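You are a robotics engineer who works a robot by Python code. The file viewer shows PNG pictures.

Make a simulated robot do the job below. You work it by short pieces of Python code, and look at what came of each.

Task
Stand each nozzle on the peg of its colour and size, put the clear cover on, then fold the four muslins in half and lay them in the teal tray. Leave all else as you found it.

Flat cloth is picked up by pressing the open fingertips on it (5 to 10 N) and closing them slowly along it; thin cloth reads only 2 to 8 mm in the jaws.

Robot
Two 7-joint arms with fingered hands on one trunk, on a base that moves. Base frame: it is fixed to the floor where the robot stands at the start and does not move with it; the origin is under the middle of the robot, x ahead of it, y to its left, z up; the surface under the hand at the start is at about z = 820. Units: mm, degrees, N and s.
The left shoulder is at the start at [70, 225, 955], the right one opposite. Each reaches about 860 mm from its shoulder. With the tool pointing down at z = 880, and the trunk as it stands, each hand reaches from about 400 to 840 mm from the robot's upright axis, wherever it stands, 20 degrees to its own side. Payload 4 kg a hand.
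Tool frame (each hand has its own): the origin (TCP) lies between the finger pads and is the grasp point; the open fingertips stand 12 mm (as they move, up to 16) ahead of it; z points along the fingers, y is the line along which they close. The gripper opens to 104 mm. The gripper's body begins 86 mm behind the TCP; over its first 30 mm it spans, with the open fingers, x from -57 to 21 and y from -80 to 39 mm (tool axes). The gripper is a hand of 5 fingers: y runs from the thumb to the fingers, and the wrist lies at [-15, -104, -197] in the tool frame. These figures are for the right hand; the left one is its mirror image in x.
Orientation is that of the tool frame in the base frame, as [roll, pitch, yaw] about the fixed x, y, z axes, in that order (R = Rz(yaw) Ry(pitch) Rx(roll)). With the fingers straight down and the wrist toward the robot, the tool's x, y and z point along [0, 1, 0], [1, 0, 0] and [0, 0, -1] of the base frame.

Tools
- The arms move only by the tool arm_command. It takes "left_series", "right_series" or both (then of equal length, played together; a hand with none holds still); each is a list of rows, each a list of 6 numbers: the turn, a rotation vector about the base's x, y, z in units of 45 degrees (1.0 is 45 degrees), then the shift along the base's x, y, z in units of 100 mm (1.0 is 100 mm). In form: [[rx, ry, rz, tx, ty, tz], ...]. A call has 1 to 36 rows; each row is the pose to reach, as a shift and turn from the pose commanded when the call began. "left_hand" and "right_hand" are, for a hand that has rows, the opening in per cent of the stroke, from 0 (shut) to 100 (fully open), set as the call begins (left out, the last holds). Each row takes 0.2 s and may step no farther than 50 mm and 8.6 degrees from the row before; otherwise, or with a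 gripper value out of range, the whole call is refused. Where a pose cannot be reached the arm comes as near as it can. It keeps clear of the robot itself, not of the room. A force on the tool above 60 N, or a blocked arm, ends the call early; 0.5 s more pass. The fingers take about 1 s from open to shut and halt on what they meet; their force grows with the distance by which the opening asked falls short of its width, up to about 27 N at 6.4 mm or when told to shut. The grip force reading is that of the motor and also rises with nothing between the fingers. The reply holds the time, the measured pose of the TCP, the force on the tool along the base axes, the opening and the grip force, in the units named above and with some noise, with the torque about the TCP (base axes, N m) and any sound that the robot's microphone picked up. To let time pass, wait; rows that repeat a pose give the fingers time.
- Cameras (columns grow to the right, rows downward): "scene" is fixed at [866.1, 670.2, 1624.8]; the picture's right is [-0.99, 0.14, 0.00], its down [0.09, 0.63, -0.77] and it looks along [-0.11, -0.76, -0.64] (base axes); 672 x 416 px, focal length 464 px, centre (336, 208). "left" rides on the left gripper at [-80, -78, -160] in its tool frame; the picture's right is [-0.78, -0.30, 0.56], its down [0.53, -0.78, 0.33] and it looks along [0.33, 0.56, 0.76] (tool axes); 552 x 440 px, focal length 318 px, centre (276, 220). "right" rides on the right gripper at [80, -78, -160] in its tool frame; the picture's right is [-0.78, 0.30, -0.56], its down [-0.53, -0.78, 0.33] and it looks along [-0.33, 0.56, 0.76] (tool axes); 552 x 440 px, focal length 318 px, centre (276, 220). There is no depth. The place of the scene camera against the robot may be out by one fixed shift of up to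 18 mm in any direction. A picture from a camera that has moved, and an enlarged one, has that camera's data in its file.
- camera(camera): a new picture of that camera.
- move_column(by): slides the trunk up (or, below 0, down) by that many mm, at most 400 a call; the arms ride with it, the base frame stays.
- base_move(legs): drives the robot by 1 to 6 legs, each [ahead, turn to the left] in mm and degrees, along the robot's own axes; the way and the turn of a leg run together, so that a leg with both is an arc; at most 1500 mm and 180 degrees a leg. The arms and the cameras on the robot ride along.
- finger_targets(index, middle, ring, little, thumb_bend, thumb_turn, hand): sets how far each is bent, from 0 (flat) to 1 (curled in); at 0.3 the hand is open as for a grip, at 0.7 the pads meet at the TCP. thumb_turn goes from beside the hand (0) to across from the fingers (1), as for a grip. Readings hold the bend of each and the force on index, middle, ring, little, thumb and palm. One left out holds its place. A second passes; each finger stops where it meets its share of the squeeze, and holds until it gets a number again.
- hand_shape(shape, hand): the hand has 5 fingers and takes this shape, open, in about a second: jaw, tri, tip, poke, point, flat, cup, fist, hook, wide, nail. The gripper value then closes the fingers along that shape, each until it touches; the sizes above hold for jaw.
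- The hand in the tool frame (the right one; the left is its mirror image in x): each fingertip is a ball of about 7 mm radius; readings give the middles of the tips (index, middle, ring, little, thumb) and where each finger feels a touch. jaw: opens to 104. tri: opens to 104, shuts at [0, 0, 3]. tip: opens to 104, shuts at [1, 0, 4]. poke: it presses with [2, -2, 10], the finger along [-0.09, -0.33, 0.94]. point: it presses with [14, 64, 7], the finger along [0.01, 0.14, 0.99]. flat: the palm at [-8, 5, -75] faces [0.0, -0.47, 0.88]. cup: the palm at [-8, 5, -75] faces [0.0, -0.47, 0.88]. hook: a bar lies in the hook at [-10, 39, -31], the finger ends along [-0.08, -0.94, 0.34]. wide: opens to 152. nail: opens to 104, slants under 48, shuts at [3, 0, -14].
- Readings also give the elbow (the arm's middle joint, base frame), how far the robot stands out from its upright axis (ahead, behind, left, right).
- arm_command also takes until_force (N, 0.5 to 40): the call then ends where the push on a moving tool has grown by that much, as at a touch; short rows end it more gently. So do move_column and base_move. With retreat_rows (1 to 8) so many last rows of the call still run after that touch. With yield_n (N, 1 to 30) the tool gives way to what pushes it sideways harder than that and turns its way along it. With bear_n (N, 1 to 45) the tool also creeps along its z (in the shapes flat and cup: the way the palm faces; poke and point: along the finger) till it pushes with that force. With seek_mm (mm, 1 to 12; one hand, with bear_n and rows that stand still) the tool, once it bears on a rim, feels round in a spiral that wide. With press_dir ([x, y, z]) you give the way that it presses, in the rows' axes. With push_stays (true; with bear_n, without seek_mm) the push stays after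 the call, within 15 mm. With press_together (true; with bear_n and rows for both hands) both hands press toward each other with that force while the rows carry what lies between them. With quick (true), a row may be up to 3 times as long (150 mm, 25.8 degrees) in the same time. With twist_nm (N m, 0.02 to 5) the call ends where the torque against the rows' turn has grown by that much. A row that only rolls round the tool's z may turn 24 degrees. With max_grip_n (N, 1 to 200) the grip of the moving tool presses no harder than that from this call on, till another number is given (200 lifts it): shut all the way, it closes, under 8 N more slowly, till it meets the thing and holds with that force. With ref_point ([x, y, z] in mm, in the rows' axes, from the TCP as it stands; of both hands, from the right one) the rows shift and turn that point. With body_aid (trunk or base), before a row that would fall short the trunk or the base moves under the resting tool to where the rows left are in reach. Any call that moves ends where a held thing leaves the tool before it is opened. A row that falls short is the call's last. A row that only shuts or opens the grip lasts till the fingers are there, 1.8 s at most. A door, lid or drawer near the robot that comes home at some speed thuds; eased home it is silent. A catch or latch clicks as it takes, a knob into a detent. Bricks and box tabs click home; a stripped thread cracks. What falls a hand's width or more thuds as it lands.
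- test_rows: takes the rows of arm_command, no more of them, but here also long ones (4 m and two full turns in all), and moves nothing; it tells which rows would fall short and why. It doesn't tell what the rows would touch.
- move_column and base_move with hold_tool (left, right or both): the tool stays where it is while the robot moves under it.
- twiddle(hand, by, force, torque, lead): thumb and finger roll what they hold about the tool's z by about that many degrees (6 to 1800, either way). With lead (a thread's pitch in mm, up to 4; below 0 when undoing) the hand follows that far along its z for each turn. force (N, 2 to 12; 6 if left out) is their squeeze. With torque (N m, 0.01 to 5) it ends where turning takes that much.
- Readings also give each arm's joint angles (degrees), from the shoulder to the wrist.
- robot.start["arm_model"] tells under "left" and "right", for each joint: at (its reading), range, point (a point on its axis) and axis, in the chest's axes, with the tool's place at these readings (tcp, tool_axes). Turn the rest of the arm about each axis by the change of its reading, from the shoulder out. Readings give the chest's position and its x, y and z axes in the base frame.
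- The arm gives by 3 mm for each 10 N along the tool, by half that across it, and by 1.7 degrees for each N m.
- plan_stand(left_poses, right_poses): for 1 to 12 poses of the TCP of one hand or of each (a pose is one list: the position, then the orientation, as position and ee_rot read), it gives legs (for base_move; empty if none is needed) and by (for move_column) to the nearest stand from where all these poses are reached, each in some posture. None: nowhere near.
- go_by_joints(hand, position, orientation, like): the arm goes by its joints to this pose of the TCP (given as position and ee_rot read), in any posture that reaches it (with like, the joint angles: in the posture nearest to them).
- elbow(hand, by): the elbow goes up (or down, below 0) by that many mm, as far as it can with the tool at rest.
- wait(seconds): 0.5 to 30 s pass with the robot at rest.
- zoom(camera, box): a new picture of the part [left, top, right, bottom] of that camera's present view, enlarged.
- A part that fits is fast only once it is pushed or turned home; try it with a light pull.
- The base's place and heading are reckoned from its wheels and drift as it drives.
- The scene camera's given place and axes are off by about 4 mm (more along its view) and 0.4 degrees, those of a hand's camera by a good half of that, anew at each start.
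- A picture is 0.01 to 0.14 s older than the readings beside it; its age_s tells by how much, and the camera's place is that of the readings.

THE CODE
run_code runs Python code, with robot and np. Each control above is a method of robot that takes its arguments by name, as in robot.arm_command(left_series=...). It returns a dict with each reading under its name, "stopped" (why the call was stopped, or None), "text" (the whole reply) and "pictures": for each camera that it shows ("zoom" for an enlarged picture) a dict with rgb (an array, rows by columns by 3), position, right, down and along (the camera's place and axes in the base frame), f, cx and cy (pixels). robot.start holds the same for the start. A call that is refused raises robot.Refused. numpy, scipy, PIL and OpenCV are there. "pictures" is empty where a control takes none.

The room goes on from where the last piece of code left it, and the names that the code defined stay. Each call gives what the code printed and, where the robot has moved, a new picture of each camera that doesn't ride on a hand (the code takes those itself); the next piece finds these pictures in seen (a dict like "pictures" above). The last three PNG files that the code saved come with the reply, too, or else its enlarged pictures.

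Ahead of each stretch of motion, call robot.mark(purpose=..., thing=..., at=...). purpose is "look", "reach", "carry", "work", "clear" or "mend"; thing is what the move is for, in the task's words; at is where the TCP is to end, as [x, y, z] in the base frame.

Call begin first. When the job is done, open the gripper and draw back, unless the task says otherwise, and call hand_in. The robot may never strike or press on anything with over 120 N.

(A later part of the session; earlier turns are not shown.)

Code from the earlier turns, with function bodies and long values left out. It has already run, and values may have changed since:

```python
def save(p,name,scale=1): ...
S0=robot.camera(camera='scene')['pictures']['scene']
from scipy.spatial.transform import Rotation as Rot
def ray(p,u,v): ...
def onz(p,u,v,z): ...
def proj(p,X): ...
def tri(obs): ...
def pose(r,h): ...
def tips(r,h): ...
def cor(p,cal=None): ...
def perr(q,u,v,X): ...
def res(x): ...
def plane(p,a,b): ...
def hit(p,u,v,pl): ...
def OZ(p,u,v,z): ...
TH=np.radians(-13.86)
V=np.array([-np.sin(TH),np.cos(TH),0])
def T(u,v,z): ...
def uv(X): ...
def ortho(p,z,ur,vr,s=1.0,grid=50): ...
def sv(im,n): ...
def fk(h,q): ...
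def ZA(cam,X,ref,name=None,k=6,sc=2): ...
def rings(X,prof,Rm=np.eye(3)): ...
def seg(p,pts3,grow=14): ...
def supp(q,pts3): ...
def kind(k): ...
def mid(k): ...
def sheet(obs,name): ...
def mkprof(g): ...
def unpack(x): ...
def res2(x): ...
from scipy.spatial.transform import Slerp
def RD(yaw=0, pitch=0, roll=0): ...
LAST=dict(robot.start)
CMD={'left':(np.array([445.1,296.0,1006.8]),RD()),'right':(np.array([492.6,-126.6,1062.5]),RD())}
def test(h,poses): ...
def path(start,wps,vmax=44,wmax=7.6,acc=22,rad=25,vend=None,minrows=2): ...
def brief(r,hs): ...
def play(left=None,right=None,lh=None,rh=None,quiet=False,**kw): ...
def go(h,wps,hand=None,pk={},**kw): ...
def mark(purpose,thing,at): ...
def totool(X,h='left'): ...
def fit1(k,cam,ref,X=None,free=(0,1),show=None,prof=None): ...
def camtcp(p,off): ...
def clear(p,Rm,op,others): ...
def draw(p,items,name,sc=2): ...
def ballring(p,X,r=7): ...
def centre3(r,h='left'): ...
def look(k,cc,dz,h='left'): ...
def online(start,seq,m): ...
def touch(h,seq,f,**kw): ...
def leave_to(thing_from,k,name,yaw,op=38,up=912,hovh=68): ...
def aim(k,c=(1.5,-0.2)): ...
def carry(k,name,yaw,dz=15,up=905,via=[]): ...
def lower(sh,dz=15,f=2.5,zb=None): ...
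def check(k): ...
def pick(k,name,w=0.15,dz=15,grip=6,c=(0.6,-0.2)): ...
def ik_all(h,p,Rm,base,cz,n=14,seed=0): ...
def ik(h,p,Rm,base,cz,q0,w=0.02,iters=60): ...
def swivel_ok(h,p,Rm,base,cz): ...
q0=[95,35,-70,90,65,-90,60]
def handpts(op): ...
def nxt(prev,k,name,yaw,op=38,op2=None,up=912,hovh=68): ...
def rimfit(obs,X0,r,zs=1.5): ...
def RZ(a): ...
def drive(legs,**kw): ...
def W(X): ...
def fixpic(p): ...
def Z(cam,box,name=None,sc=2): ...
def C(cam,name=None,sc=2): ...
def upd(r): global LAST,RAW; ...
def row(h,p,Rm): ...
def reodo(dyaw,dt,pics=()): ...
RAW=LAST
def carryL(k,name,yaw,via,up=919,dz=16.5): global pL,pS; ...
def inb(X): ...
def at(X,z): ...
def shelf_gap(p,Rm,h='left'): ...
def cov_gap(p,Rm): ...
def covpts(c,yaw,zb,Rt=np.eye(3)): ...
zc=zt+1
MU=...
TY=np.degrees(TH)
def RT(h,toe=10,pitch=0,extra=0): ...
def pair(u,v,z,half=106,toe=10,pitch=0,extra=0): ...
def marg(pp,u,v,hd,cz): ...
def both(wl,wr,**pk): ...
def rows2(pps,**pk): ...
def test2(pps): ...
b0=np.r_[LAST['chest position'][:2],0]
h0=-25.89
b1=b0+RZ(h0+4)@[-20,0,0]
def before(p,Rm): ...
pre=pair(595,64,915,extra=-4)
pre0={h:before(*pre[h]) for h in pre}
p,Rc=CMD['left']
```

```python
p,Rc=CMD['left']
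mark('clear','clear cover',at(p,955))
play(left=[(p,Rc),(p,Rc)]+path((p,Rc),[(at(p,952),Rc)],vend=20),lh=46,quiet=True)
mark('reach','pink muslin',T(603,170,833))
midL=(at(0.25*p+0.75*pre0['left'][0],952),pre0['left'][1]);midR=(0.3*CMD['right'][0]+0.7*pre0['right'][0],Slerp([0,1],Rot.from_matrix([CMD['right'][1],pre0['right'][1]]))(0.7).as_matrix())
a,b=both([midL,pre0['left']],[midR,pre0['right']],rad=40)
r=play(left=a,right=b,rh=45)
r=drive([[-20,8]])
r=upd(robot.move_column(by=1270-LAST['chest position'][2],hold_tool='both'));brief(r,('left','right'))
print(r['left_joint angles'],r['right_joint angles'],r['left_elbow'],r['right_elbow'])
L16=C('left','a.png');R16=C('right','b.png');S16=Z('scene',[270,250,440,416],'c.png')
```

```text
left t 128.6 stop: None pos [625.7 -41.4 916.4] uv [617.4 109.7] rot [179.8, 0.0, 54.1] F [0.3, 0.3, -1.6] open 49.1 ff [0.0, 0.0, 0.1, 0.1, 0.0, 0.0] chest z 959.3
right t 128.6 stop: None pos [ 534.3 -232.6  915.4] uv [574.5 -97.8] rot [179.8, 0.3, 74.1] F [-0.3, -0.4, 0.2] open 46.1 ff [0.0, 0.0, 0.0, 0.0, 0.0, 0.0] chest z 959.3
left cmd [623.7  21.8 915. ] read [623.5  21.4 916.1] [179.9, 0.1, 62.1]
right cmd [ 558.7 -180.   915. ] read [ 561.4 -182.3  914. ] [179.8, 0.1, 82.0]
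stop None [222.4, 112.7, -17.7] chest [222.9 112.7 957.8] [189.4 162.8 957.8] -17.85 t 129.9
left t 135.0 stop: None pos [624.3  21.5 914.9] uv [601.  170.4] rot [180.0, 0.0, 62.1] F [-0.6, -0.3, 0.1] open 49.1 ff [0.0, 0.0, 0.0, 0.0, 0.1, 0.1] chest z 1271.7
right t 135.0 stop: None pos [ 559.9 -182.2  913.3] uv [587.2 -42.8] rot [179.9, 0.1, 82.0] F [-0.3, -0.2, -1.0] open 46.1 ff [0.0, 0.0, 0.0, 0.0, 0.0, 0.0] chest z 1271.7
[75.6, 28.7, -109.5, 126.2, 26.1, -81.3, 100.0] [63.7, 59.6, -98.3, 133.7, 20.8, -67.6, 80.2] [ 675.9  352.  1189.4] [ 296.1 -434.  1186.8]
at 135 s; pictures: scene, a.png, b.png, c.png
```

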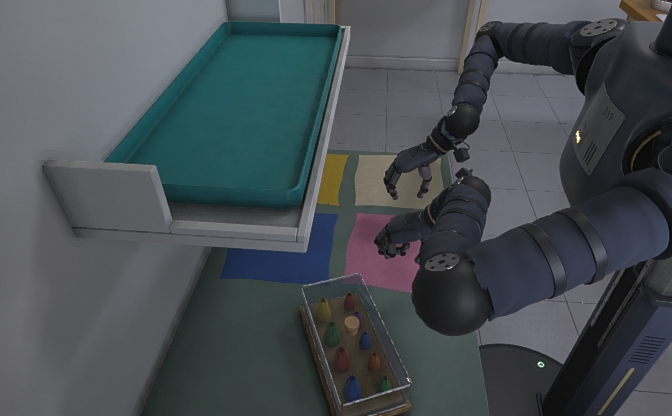

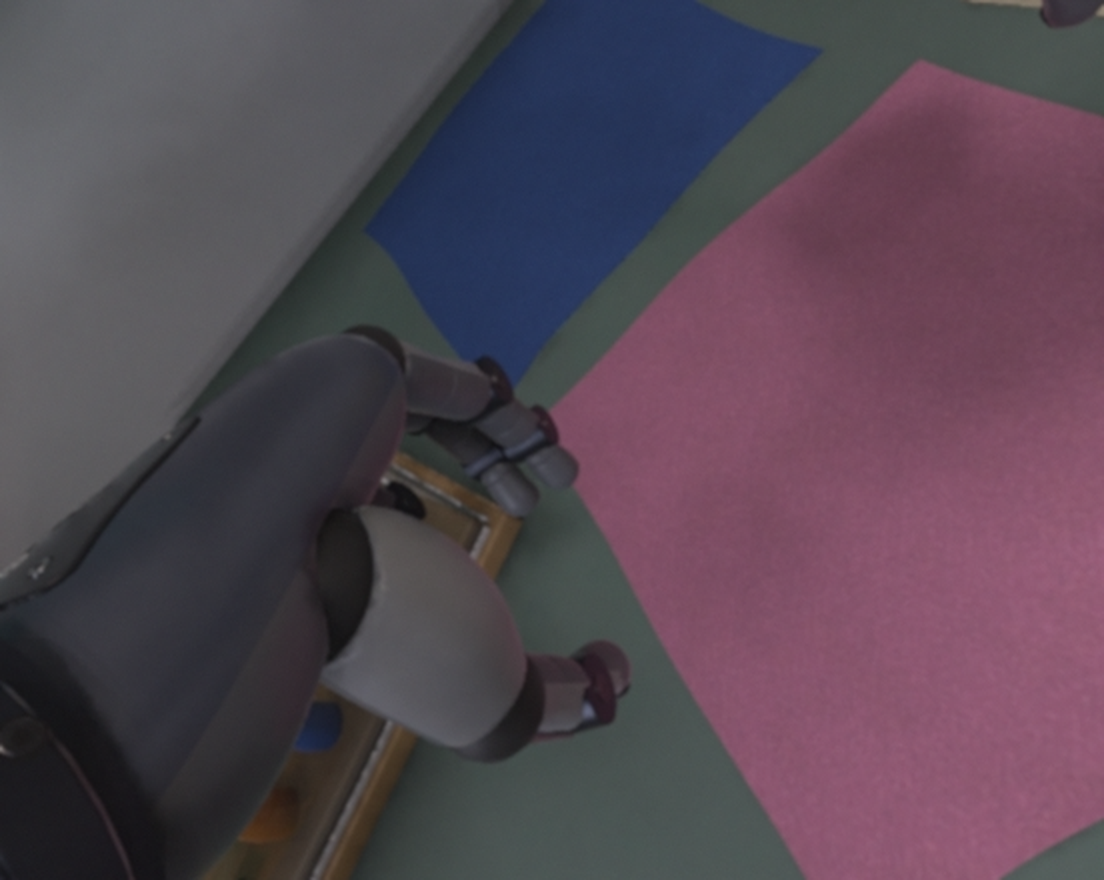

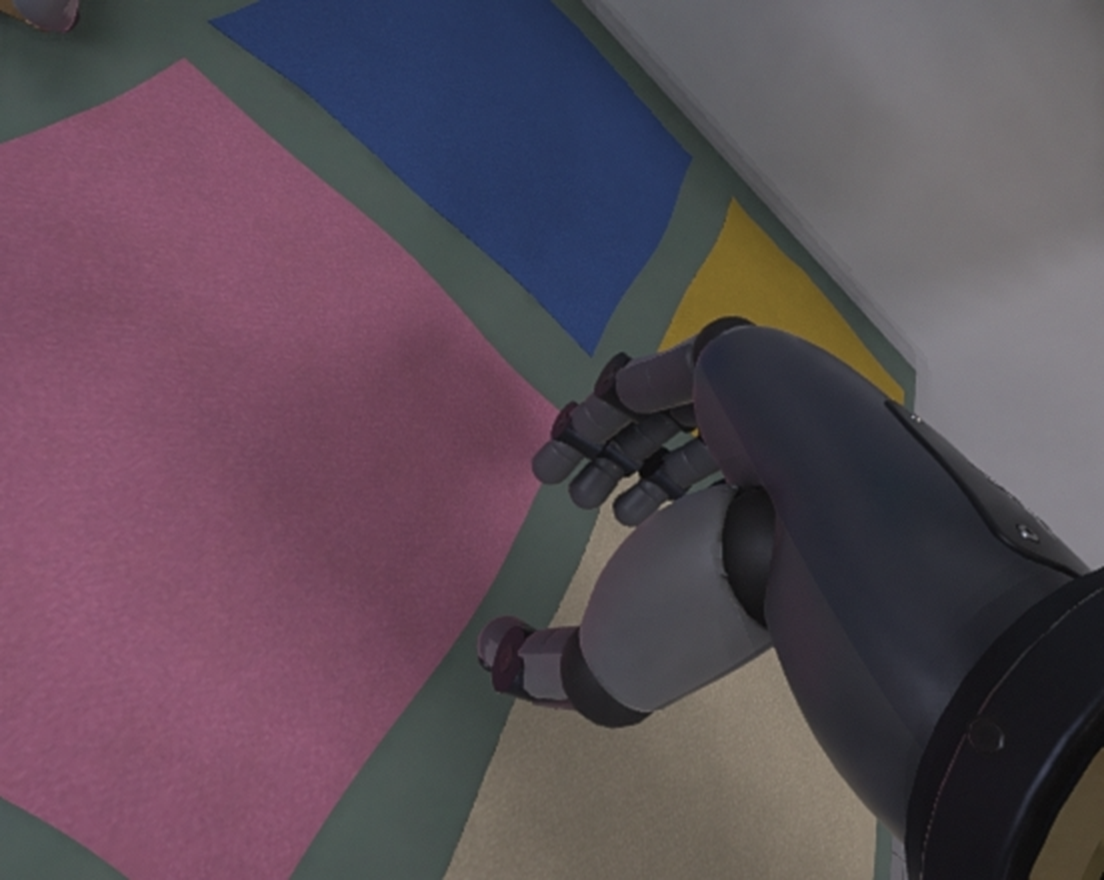

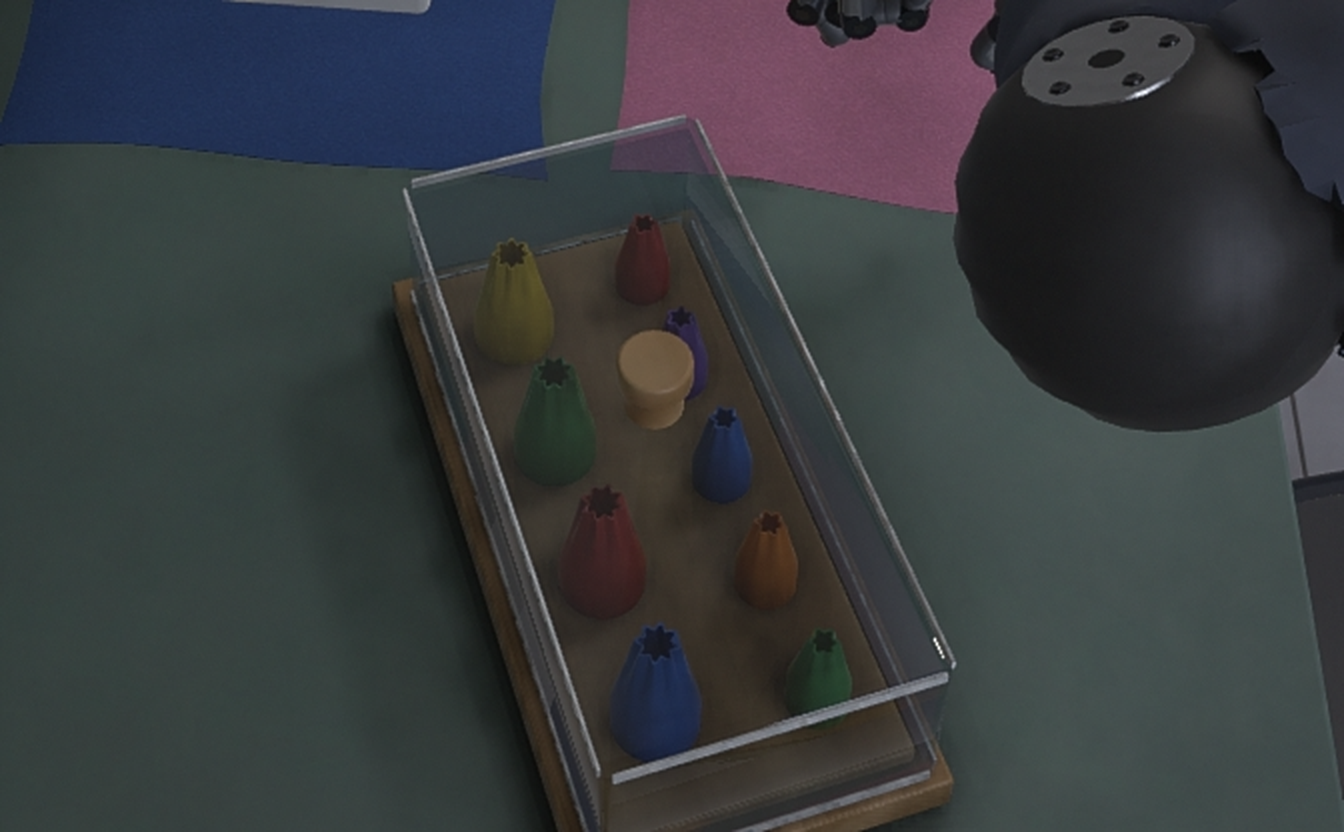

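```python
def reg(obs):
    d=[]
    for p,u,v,X in obs:
        Y=OZ(p,u/2,v/2,zc);d.append(uv(X-Y)[:2]);print(p['cam'],uv(X)[:2],d[-1])
    return np.mean(d,0)
print(reg([(L16,823,49,MU['blue'][1]),(L16,920,59,MU['pink'][2]),(L16,365,231,MU['blue'][3]),(R16,184,59,MU['pink'][3]),(R16,208,21,MU['blue'][0]),(R16,592,356,MU['blue'][1]),(R16,692,157,MU['blue'][2]),(R16,734,197,MU['yellow'][3])]))
for h in CMD: CMD[h]=(pose(LAST,h)[0]*0.6+CMD[h][0]*0.4,CMD[h][1])
ZT=1202
plan=[pair(595,64,833,extra=-4),pair(600,64,990,extra=-4),pair(680,130,1150),pair(685,175,1400,pitch=10),pair(900,175,1385,pitch=30),pair(1033,175,1345,pitch=40),pair(1030,175,1320,pitch=40),pair(920,175,1222,pitch=12),pair(915,175,1290,pitch=12)]
test2(plan)
```

```text
left [760.1 -59.6] [-2.7  0.3]
left [711.1 -68.6] [-2.3  0.3]
left [1006.1  189.1] [-0.9 -1.1]
right [727.6 178. ] [ 2.  -2.6]
right [755.9 186.3] [ 2.2 -4.1]
right [760.1 -59.6] [ 1.5 -3.4]
right [1008.4  -57.1] [ 1.9 -4.8]
right [1012.3 -104.8] [-0.6 -3.1]
[ 0.1 -2.3]
every row is in reach
at 135 s; pictures: scene
```

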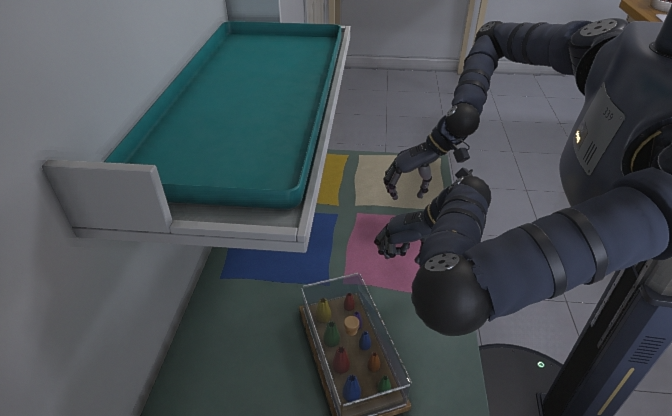

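```python
g={'left':(T(602.5,168,837),RT('left',10,1,-4)),'right':(T(588,-45,837),RT('right',10,1,-4))}
a,b=rows2([g],vmax=30)
r=play(left=a,right=b,quiet=True)
r=play(left=[CMD['left']]*2,right=[CMD['right']]*2,bear_n=7)
print(r['text'][:200]);print(r['left_fingertips'],r['right_fingertips'])
Z('left',[200,170,400,380],'a.png');Z('right',[152,170,352,380],'b.png');
```

```text
left t 137.2 stop: None pos [624.7  19.  832.1] uv [602.  168.1] rot [179.0, -0.4, 62.1] F [0.1, 0.5, 0.5] open 48.7 ff [0.0, 0.0, 0.0, 0.0, 0.1, 0.0] chest z 1271.6
right t 137.2 stop: None pos [ 560.8 -184.3  833. ] uv [588.6 -44.6] rot [179.1, 0.3, 82.0] F [-0.3, 0.7, 3.7] open 46.4 ff [0.0, 0.1, 0.0, 0.1, 0.0, 0.0] chest z 1271.6
clock: 137.2
left_position: [625.7, 21.0, 832.1]
left_ee_rot: [179.0, -0.4, 62.1]
left_ft_force: [0.1, 0.5, 0.5]
left_mean force: [0.29, -0.02, 0.27]
left_ft_torque: [-0.01, 0.01, -0.04]
left_opening:
[[-7.7, 30.5, 3.5], [8.1, 30.8, 4.2], [24.7, -6.6, -55.6], [35.8, -8.0, -61.5], [1.6, -31.5, 2.0]] [[6.1, 30.0, 3.5], [-11.3, 29.9, 4.4], [-26.4, 31.6, -0.1], [-43.0, 33.0, -11.8], [0.5, -31.3, 3.2]]
at 137 s; pictures: scene, a.png, b.png
```

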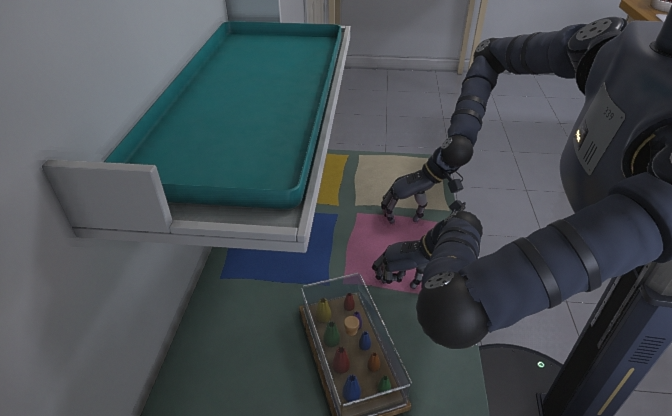

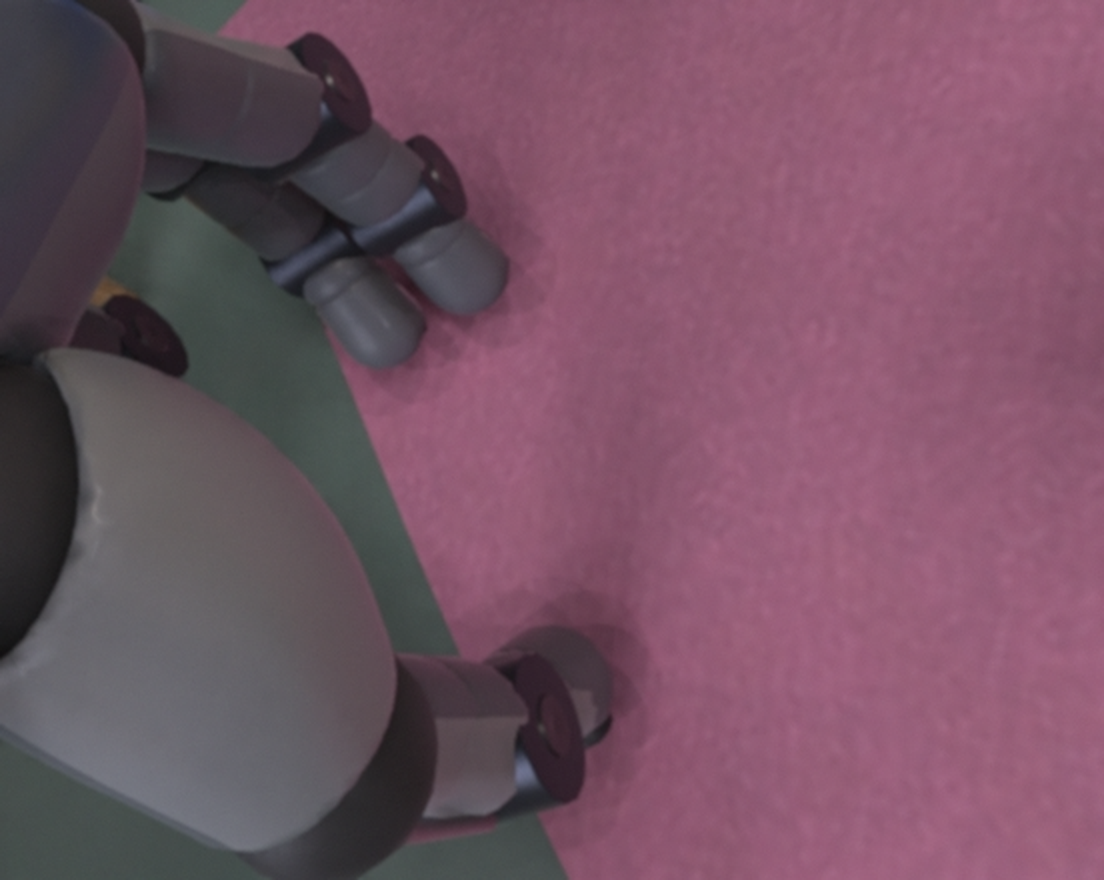

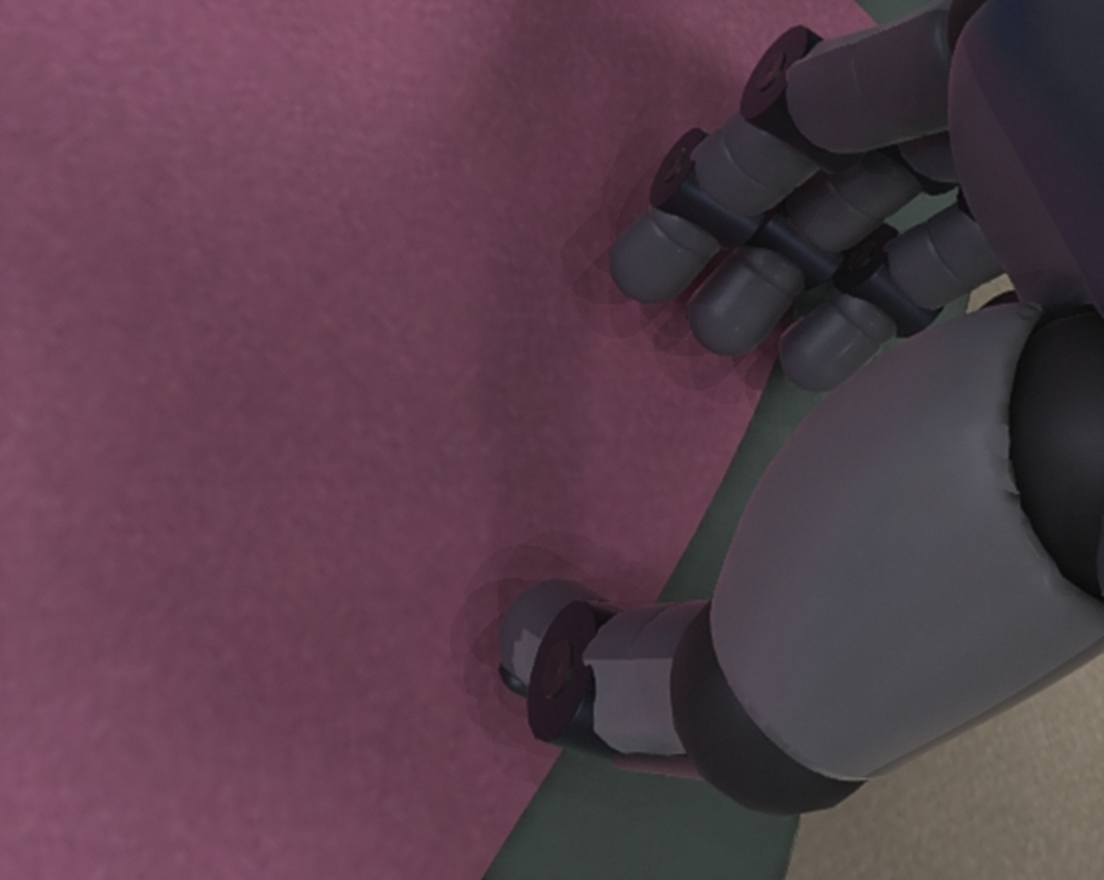

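```python
r=play(left=[CMD['left']]*5,right=[CMD['right']]*5,bear_n=7)
print(r.get('left_mean force'),r.get('right_mean force'),r['left_fingertips'],r['right_fingertips'],r.get('left_touch'),r.get('right_touch'))
```

```text
left t 138.3 stop: None pos [624.6  18.7 832.1] uv [601.9 167.8] rot [179.2, -0.3, 62.0] F [0.2, 1.0, 5.8] open 48.0 ff [0.0, 0.0, 0.0, 0.1, 0.1, 0.0] chest z 1270.4
right t 138.3 stop: None pos [ 562.8 -184.   832.2] uv [590.5 -43.8] rot [179.1, 0.3, 82.0] F [0.6, -1.2, 5.6] open 46.4 ff [0.1, 0.1, 0.0, 0.1, 0.0, 0.0] chest z 1270.4
[0.61, 0.22, 6.15] [0.5, -0.32, 6.3] [[-7.7, 30.5, 3.5], [8.1, 30.8, 4.2], [24.7, -6.6, -55.6], [35.8, -8.0, -61.5], [1.1, -31.8, 3.0]] [[6.1, 30.0, 3.5], [-11.3, 29.9, 4.4], [-26.4, 31.6, -0.1], [-43.0, 33.0, -11.8], [-0.6, -31.5, 3.1]] None None
at 138 s; pictures: scene
```

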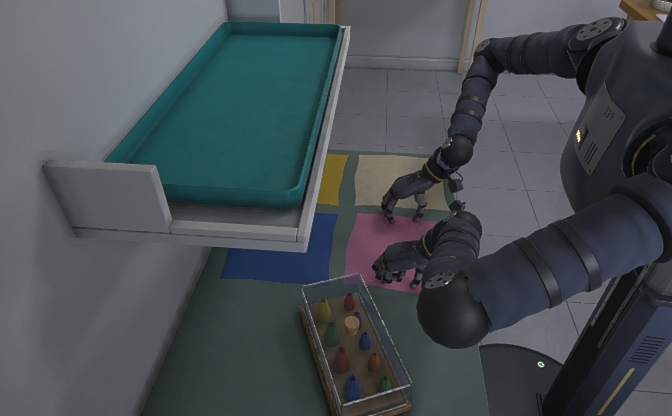

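```python
mark('work','pink muslin',CMD['left'][0])
r=play(left=[CMD['left']]*10,right=[CMD['right']]*10,lh=0,rh=0,bear_n=7,max_grip_n=7.5)
print(r.get('left_mean force'),r.get('right_mean force'),r['left_fingertips'],r['right_fingertips'],r.get('left_touch'),r.get('right_touch'),r['left_grip_force'],r['right_grip_force'])
C('left','a.png');C('right','b.png');Z('scene',[330,190,480,310],'c.png');
```

```text
left t 141.3 stop: stopped in row 8 (left hand): the held thing left the tool; the commanded pose is now the measured one pos [623.8  18.  831.7] uv [601.3 166.9] rot [179.3, -0.2, 62.0] F [0.0, 0.1, 0.4] open 3.2 ff [0.0, 0.0, 0.1, 0.0, 0.0, 0.0] chest z 1270.3
right t 141.3 stop: stopped in row 8 (left hand): the held thing left the tool; the commanded pose is now the measured one pos [ 560.4 -183.3  831.2] uv [588.  -43.7] rot [179.3, 0.2, 82.2] F [-1.8, -0.1, 2.0] open 0.0 ff [0.1, 0.0, 0.0, 0.0, 0.0, 0.1] chest z 1270.3
[-0.12, 0.9, 6.43] [-2.32, -0.29, 6.69] [[-7.8, -1.0, 2.8], [9.1, -2.1, 3.1], [24.6, -6.8, -56.7], [35.4, -8.1, -63.8], [0.2, -13.0, 0.8]] [[6.2, -1.0, 3.2], [-11.1, -3.7, 3.1], [-28.0, 0.3, 1.1], [-43.0, 0.8, -11.7], [0.2, -11.1, 2.6]] None None 7.5 7.7
at 142 s; pictures: scene, a.png, b.png, c.png
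```

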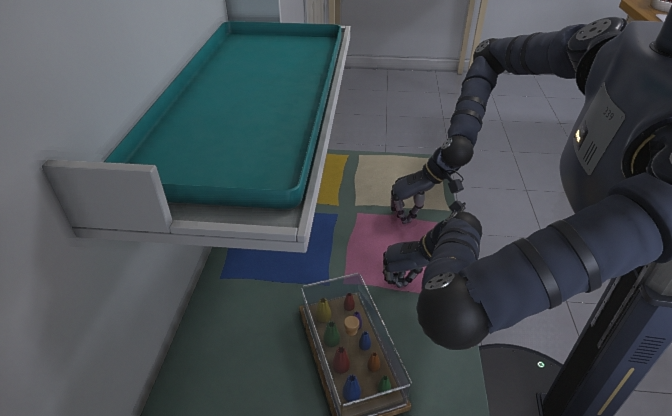

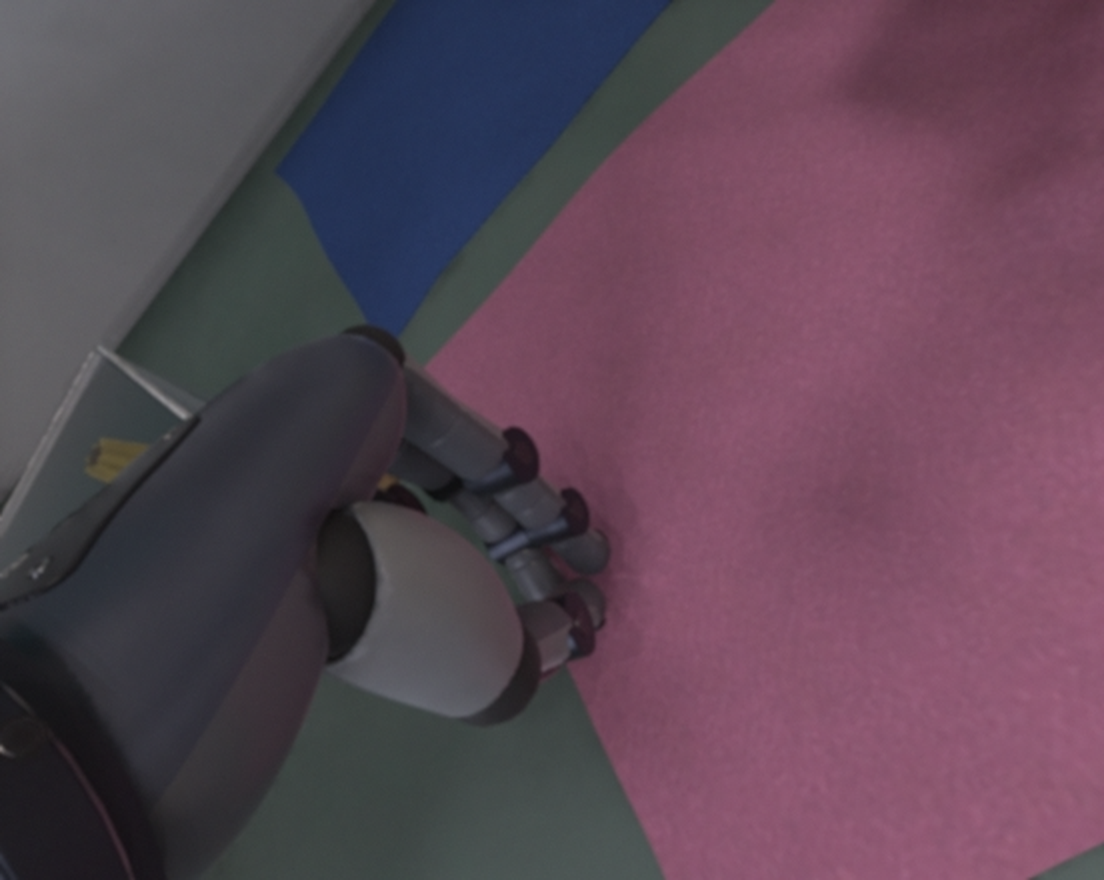

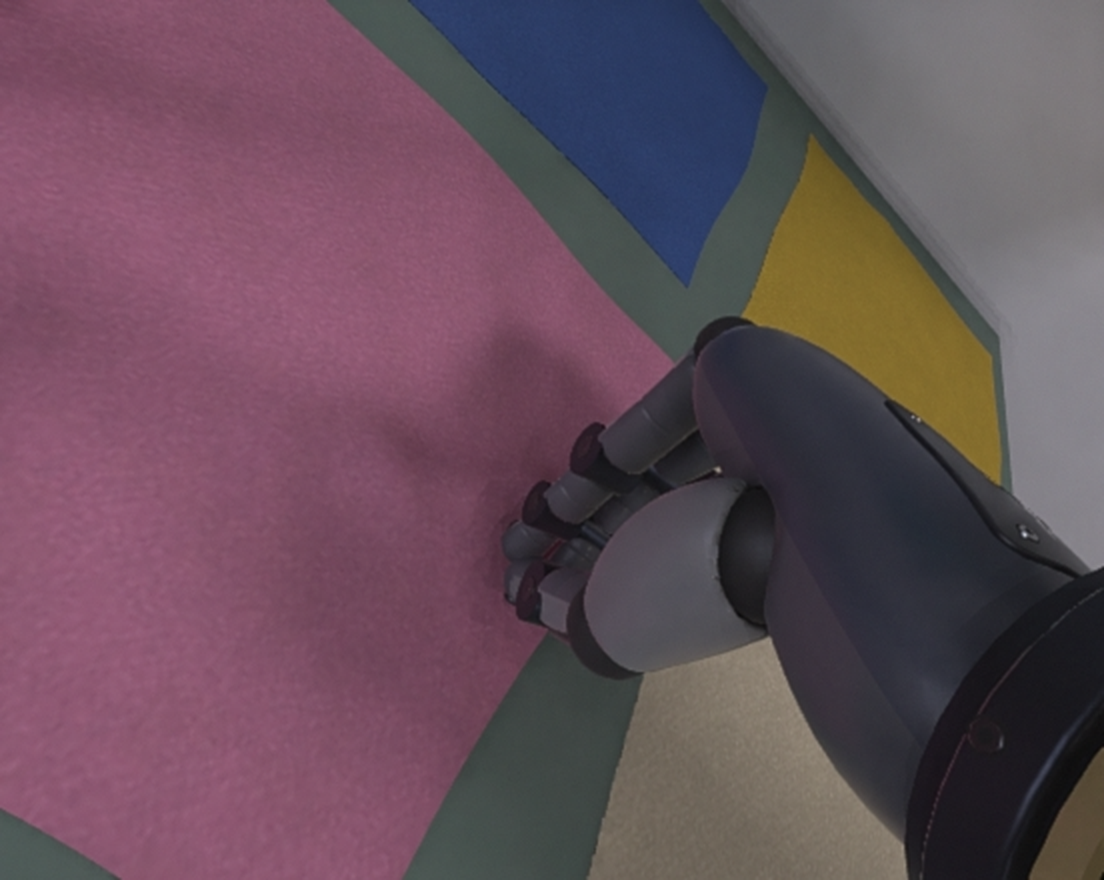

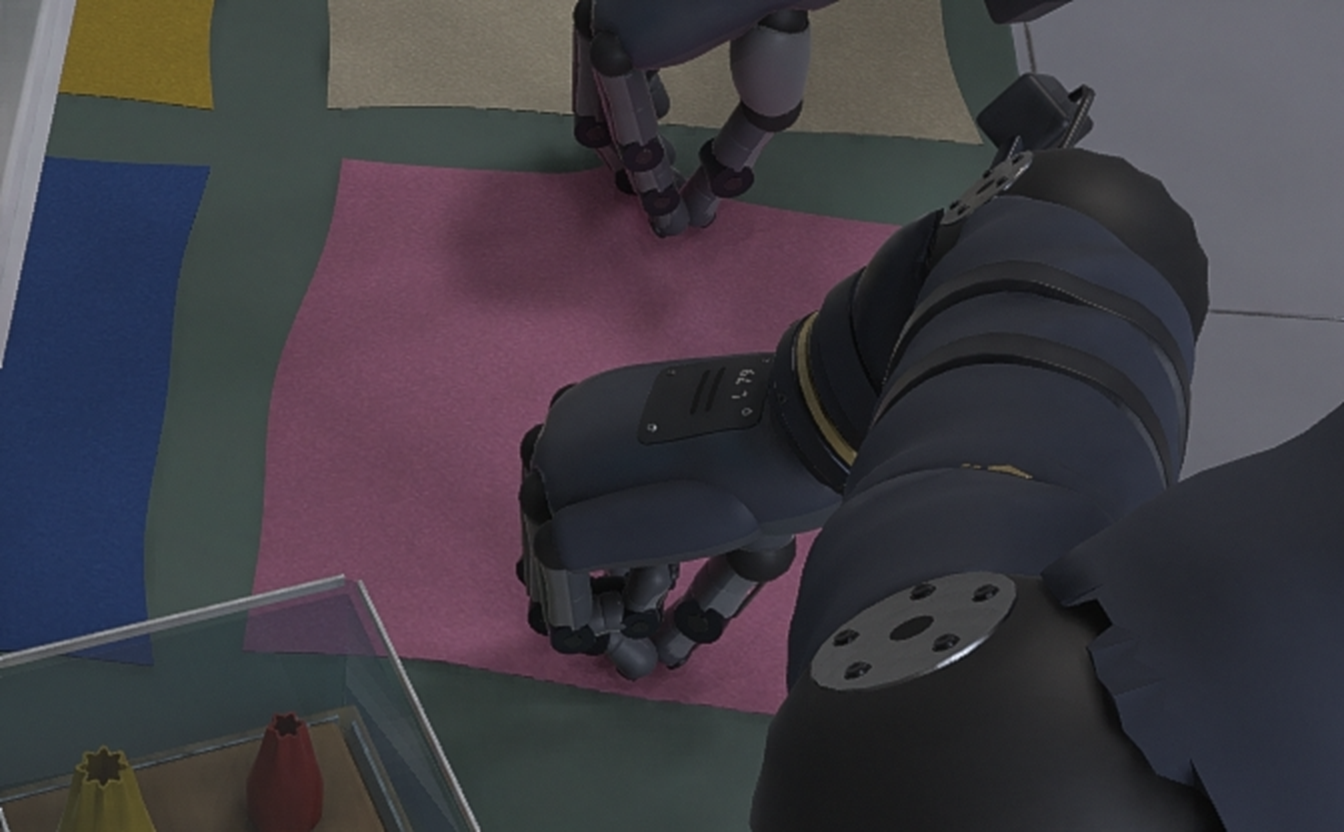

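```python
print(RAW['text'])
Z('left',[240,235,340,335],'a.png');Z('right',[212,235,312,335],'b.png');p=ZA('scene',T(600,165,830),S0,'c.png')
```

```text
clock: 141.3
left_position: [624.8, 20.0, 831.7]
left_ee_rot: [179.3, -0.2, 62.0]
left_ft_force: [0.0, 0.1, 0.4]
left_mean force: [-0.12, 0.9, 6.43]
left_ft_torque: [-0.04, 0.02, -0.02]
left_opening: 3.2
left_grip_force: 7.5
left_shape: tri
left_bend: [0.72, 0.72, 0.96, 0.97, 0.62, 1.0]
left_finger forces: [0.0, 0.0, 0.1, 0.0, 0.0, 0.0]
left_fingertips: [[-7.8, -1.0, 2.8], [9.1, -2.1, 3.1], [24.6, -6.8, -56.7], [35.4, -8.1, -63.8], [0.2, -13.0, 0.8]]
left_joint angles: [66.7, 25.8, -114.9, 115.6, 14.7, -75.2, 102.8]
left_elbow: [665.1, 340.7, 1145.5]
right_position: [561.4, -181.3, 831.2]
right_ee_rot: [179.3, 0.2, 82.2]
right_ft_force: [-1.8, -0.1, 2.0]
right_mean force: [-2.32, -0.29, 6.69]
right_ft_torque: [0.0, 0.03, 0.01]
right_opening: 0.0
right_grip_force: 7.7
right_shape: jaw
right_bend: [0.71, 0.72, 0.72, 0.72, 0.67, 1.0]
right_finger forces: [0.1, 0.0, 0.0, 0.0, 0.0, 0.1]
right_fingertips: [[6.2, -1.0, 3.2], [-11.1, -3.7, 3.1], [-28.0, 0.3, 1.1], [-43.0, 0.8, -11.7], [0.2, -11.1, 2.6]]
right_joint angles: [53.7, 55.5, -100.9, 123.0, 7.7, -60.6, 85.1]
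right_elbow: [295.6, -419.4, 1151.2]
left joints allow a turn about the tool's z of: [80.0, -90.0]
right joints allow a turn about the tool's z of: [100.0, -60.0]
trunk travel left (down, up): [-766.0, 174.0]
robot x, y, heading: [222.4, 112.7, -17.8]
stands out: [455.0, 270.0, 424.0, 554.0]
chest position: [223.3, 113.6, 1270.3]
chest axes: [[0.9518, -0.3067, 0.0005], [0.3067, 0.9518, 0.0001], [-0.0005, 0.0001, 1.0]]
stopped in row 8 (left hand): the held thing left the tool; the commanded pose is now the measured one
at 142 s; pictures: a.png, b.png, c.png
```

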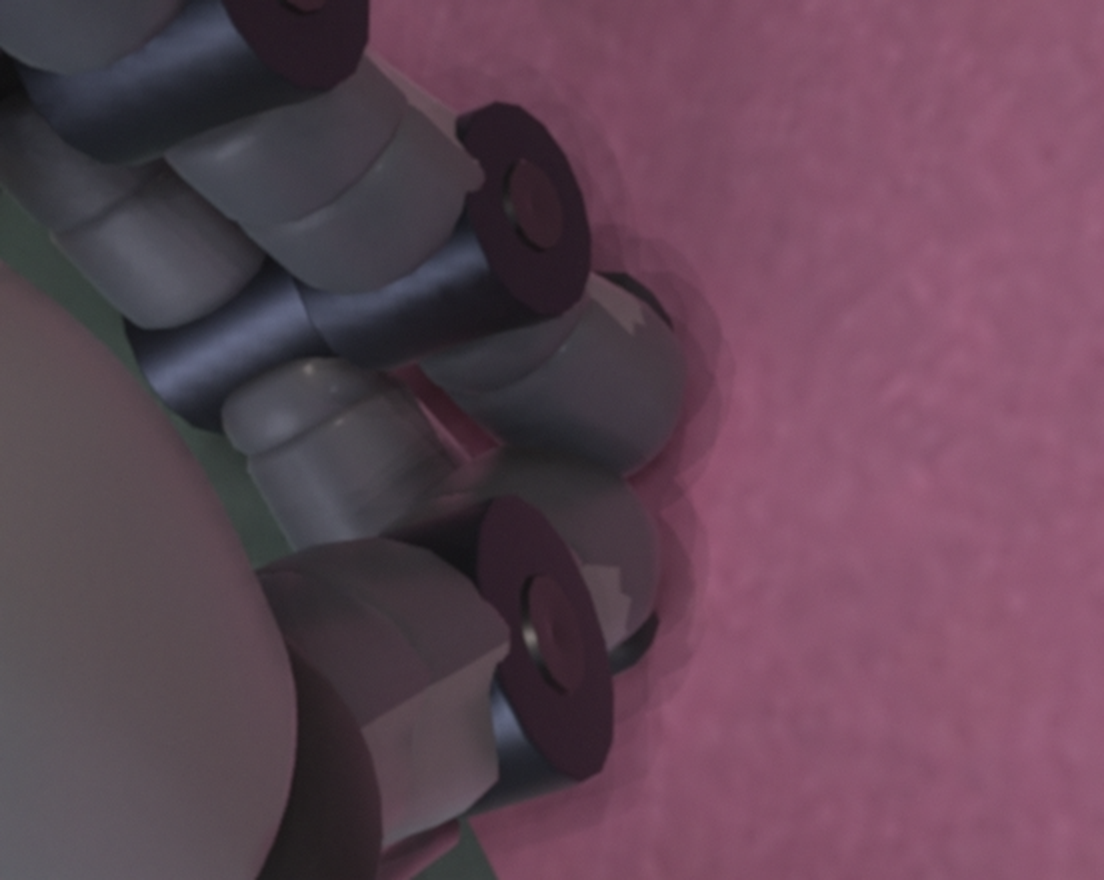

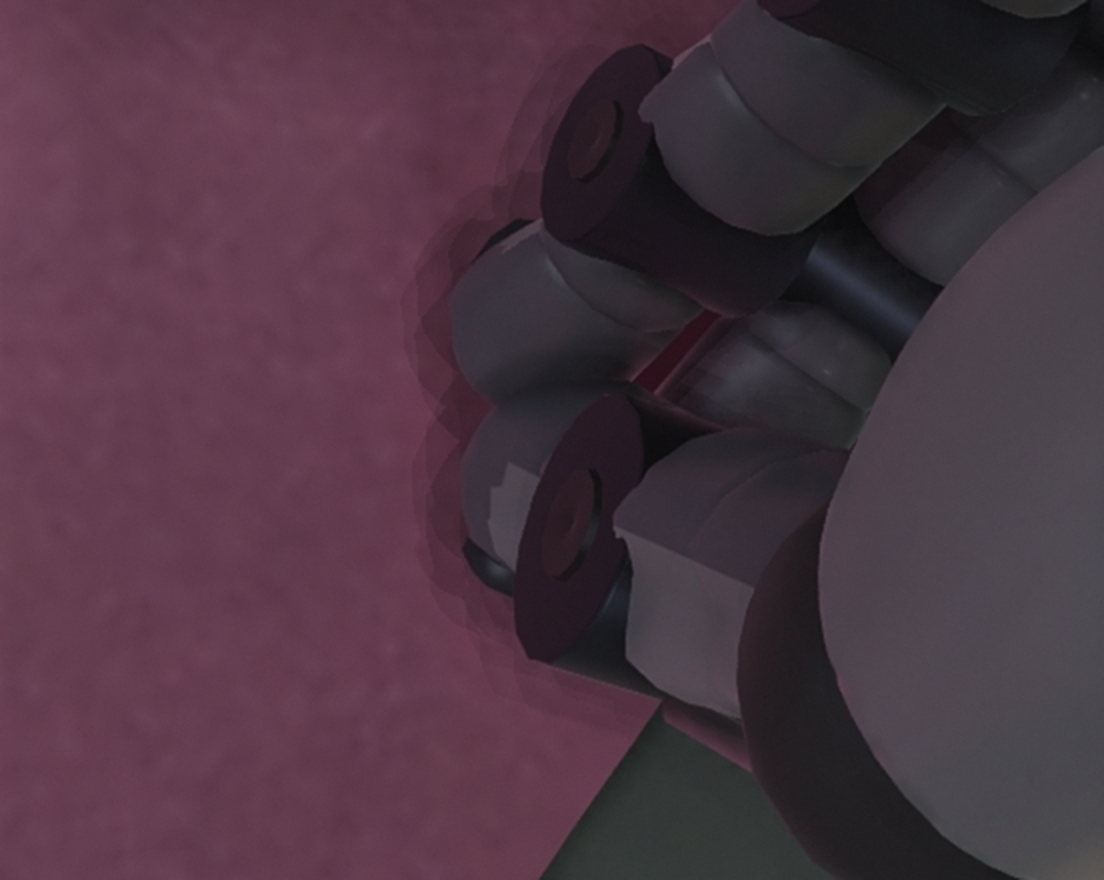

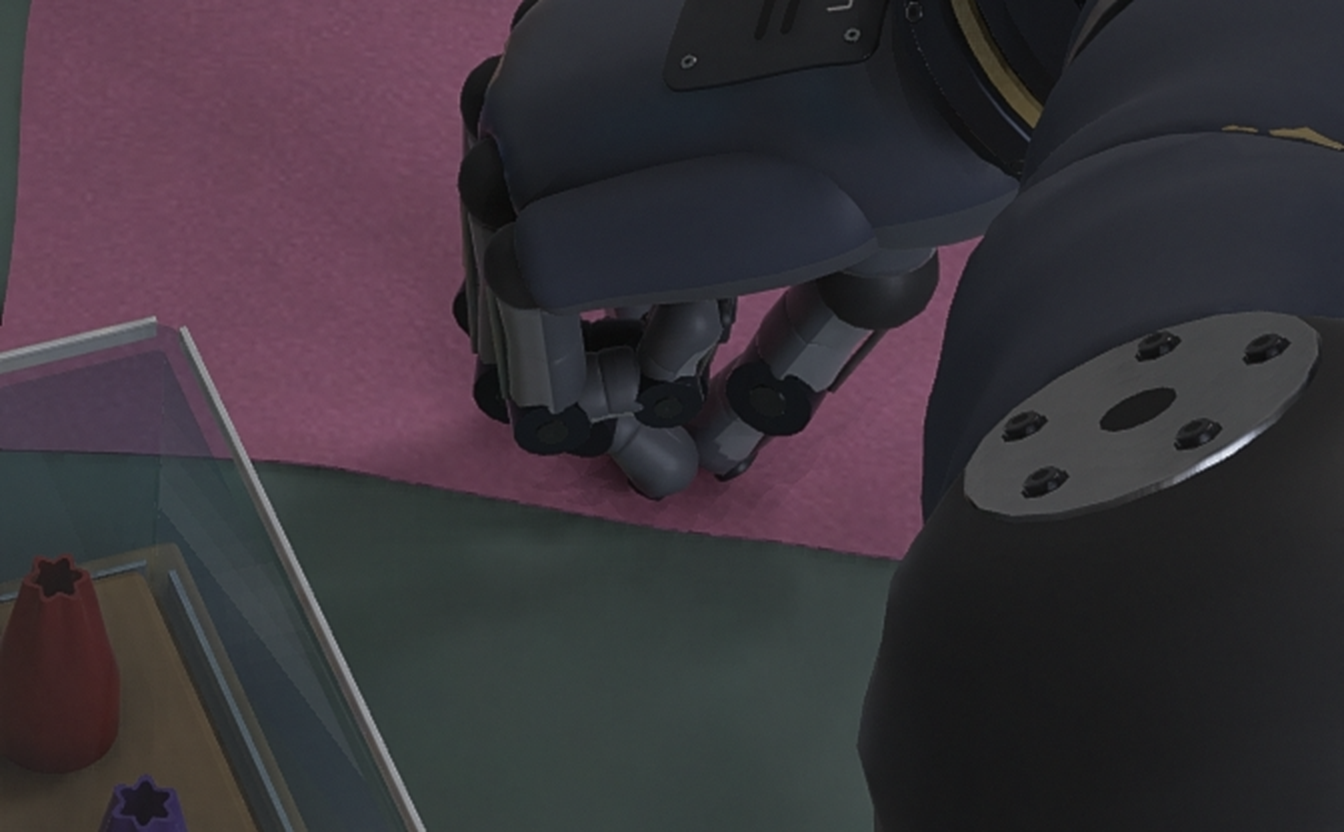

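```python
mark('work','pink muslin',CMD['left'][0]+[0,0,25])
CMD['left']=(CMD['left'][0],RT('left',10,0.8,-4));CMD['right']=(CMD['right'][0],RT('right',10,0.8,-4))
a,b=rows2([{h:(CMD[h][0]+[0,0,25],CMD[h][1]) for h in CMD}],vmax=10,acc=8)
r=play(left=a,right=b,max_grip_n=20)
print(r['left_fingertips'],r['right_fingertips'],r['left_grip_force'],r['right_grip_force'])
C('left','a.png');C('right','b.png');Z('scene',[330,190,480,310],'c.png');
```

```text
left t 142.8 stop: None pos [623.7  17.7 855.8] uv [601.3 166.6] rot [179.2, -0.2, 62.0] F [-0.2, 0.1, 0.4] open 0.2 ff [0.0, 0.1, 0.0, 0.1, 0.0, 0.0] chest z 1269.9
right t 142.8 stop: None pos [ 561.2 -184.3  855.7] uv [589.  -44.5] rot [179.3, 0.3, 82.0] F [-0.2, 0.1, -0.2] open 0.0 ff [0.1, 0.0, 0.0, 0.1, 0.0, 0.0] chest z 1269.9
[[-6.5, 0.9, 3.6], [9.3, -3.1, 0.4], [25.3, -2.8, -66.2], [37.4, -5.7, -70.6], [-0.8, -6.0, 0.2]] [[10.4, -1.9, 2.0], [-10.3, 0.5, 2.6], [-26.7, 4.5, 1.0], [-43.0, 4.6, -11.9], [0.5, -2.0, -1.1]] 19.8 20.0
at 143 s; pictures: scene, a.png, b.png, c.png
```

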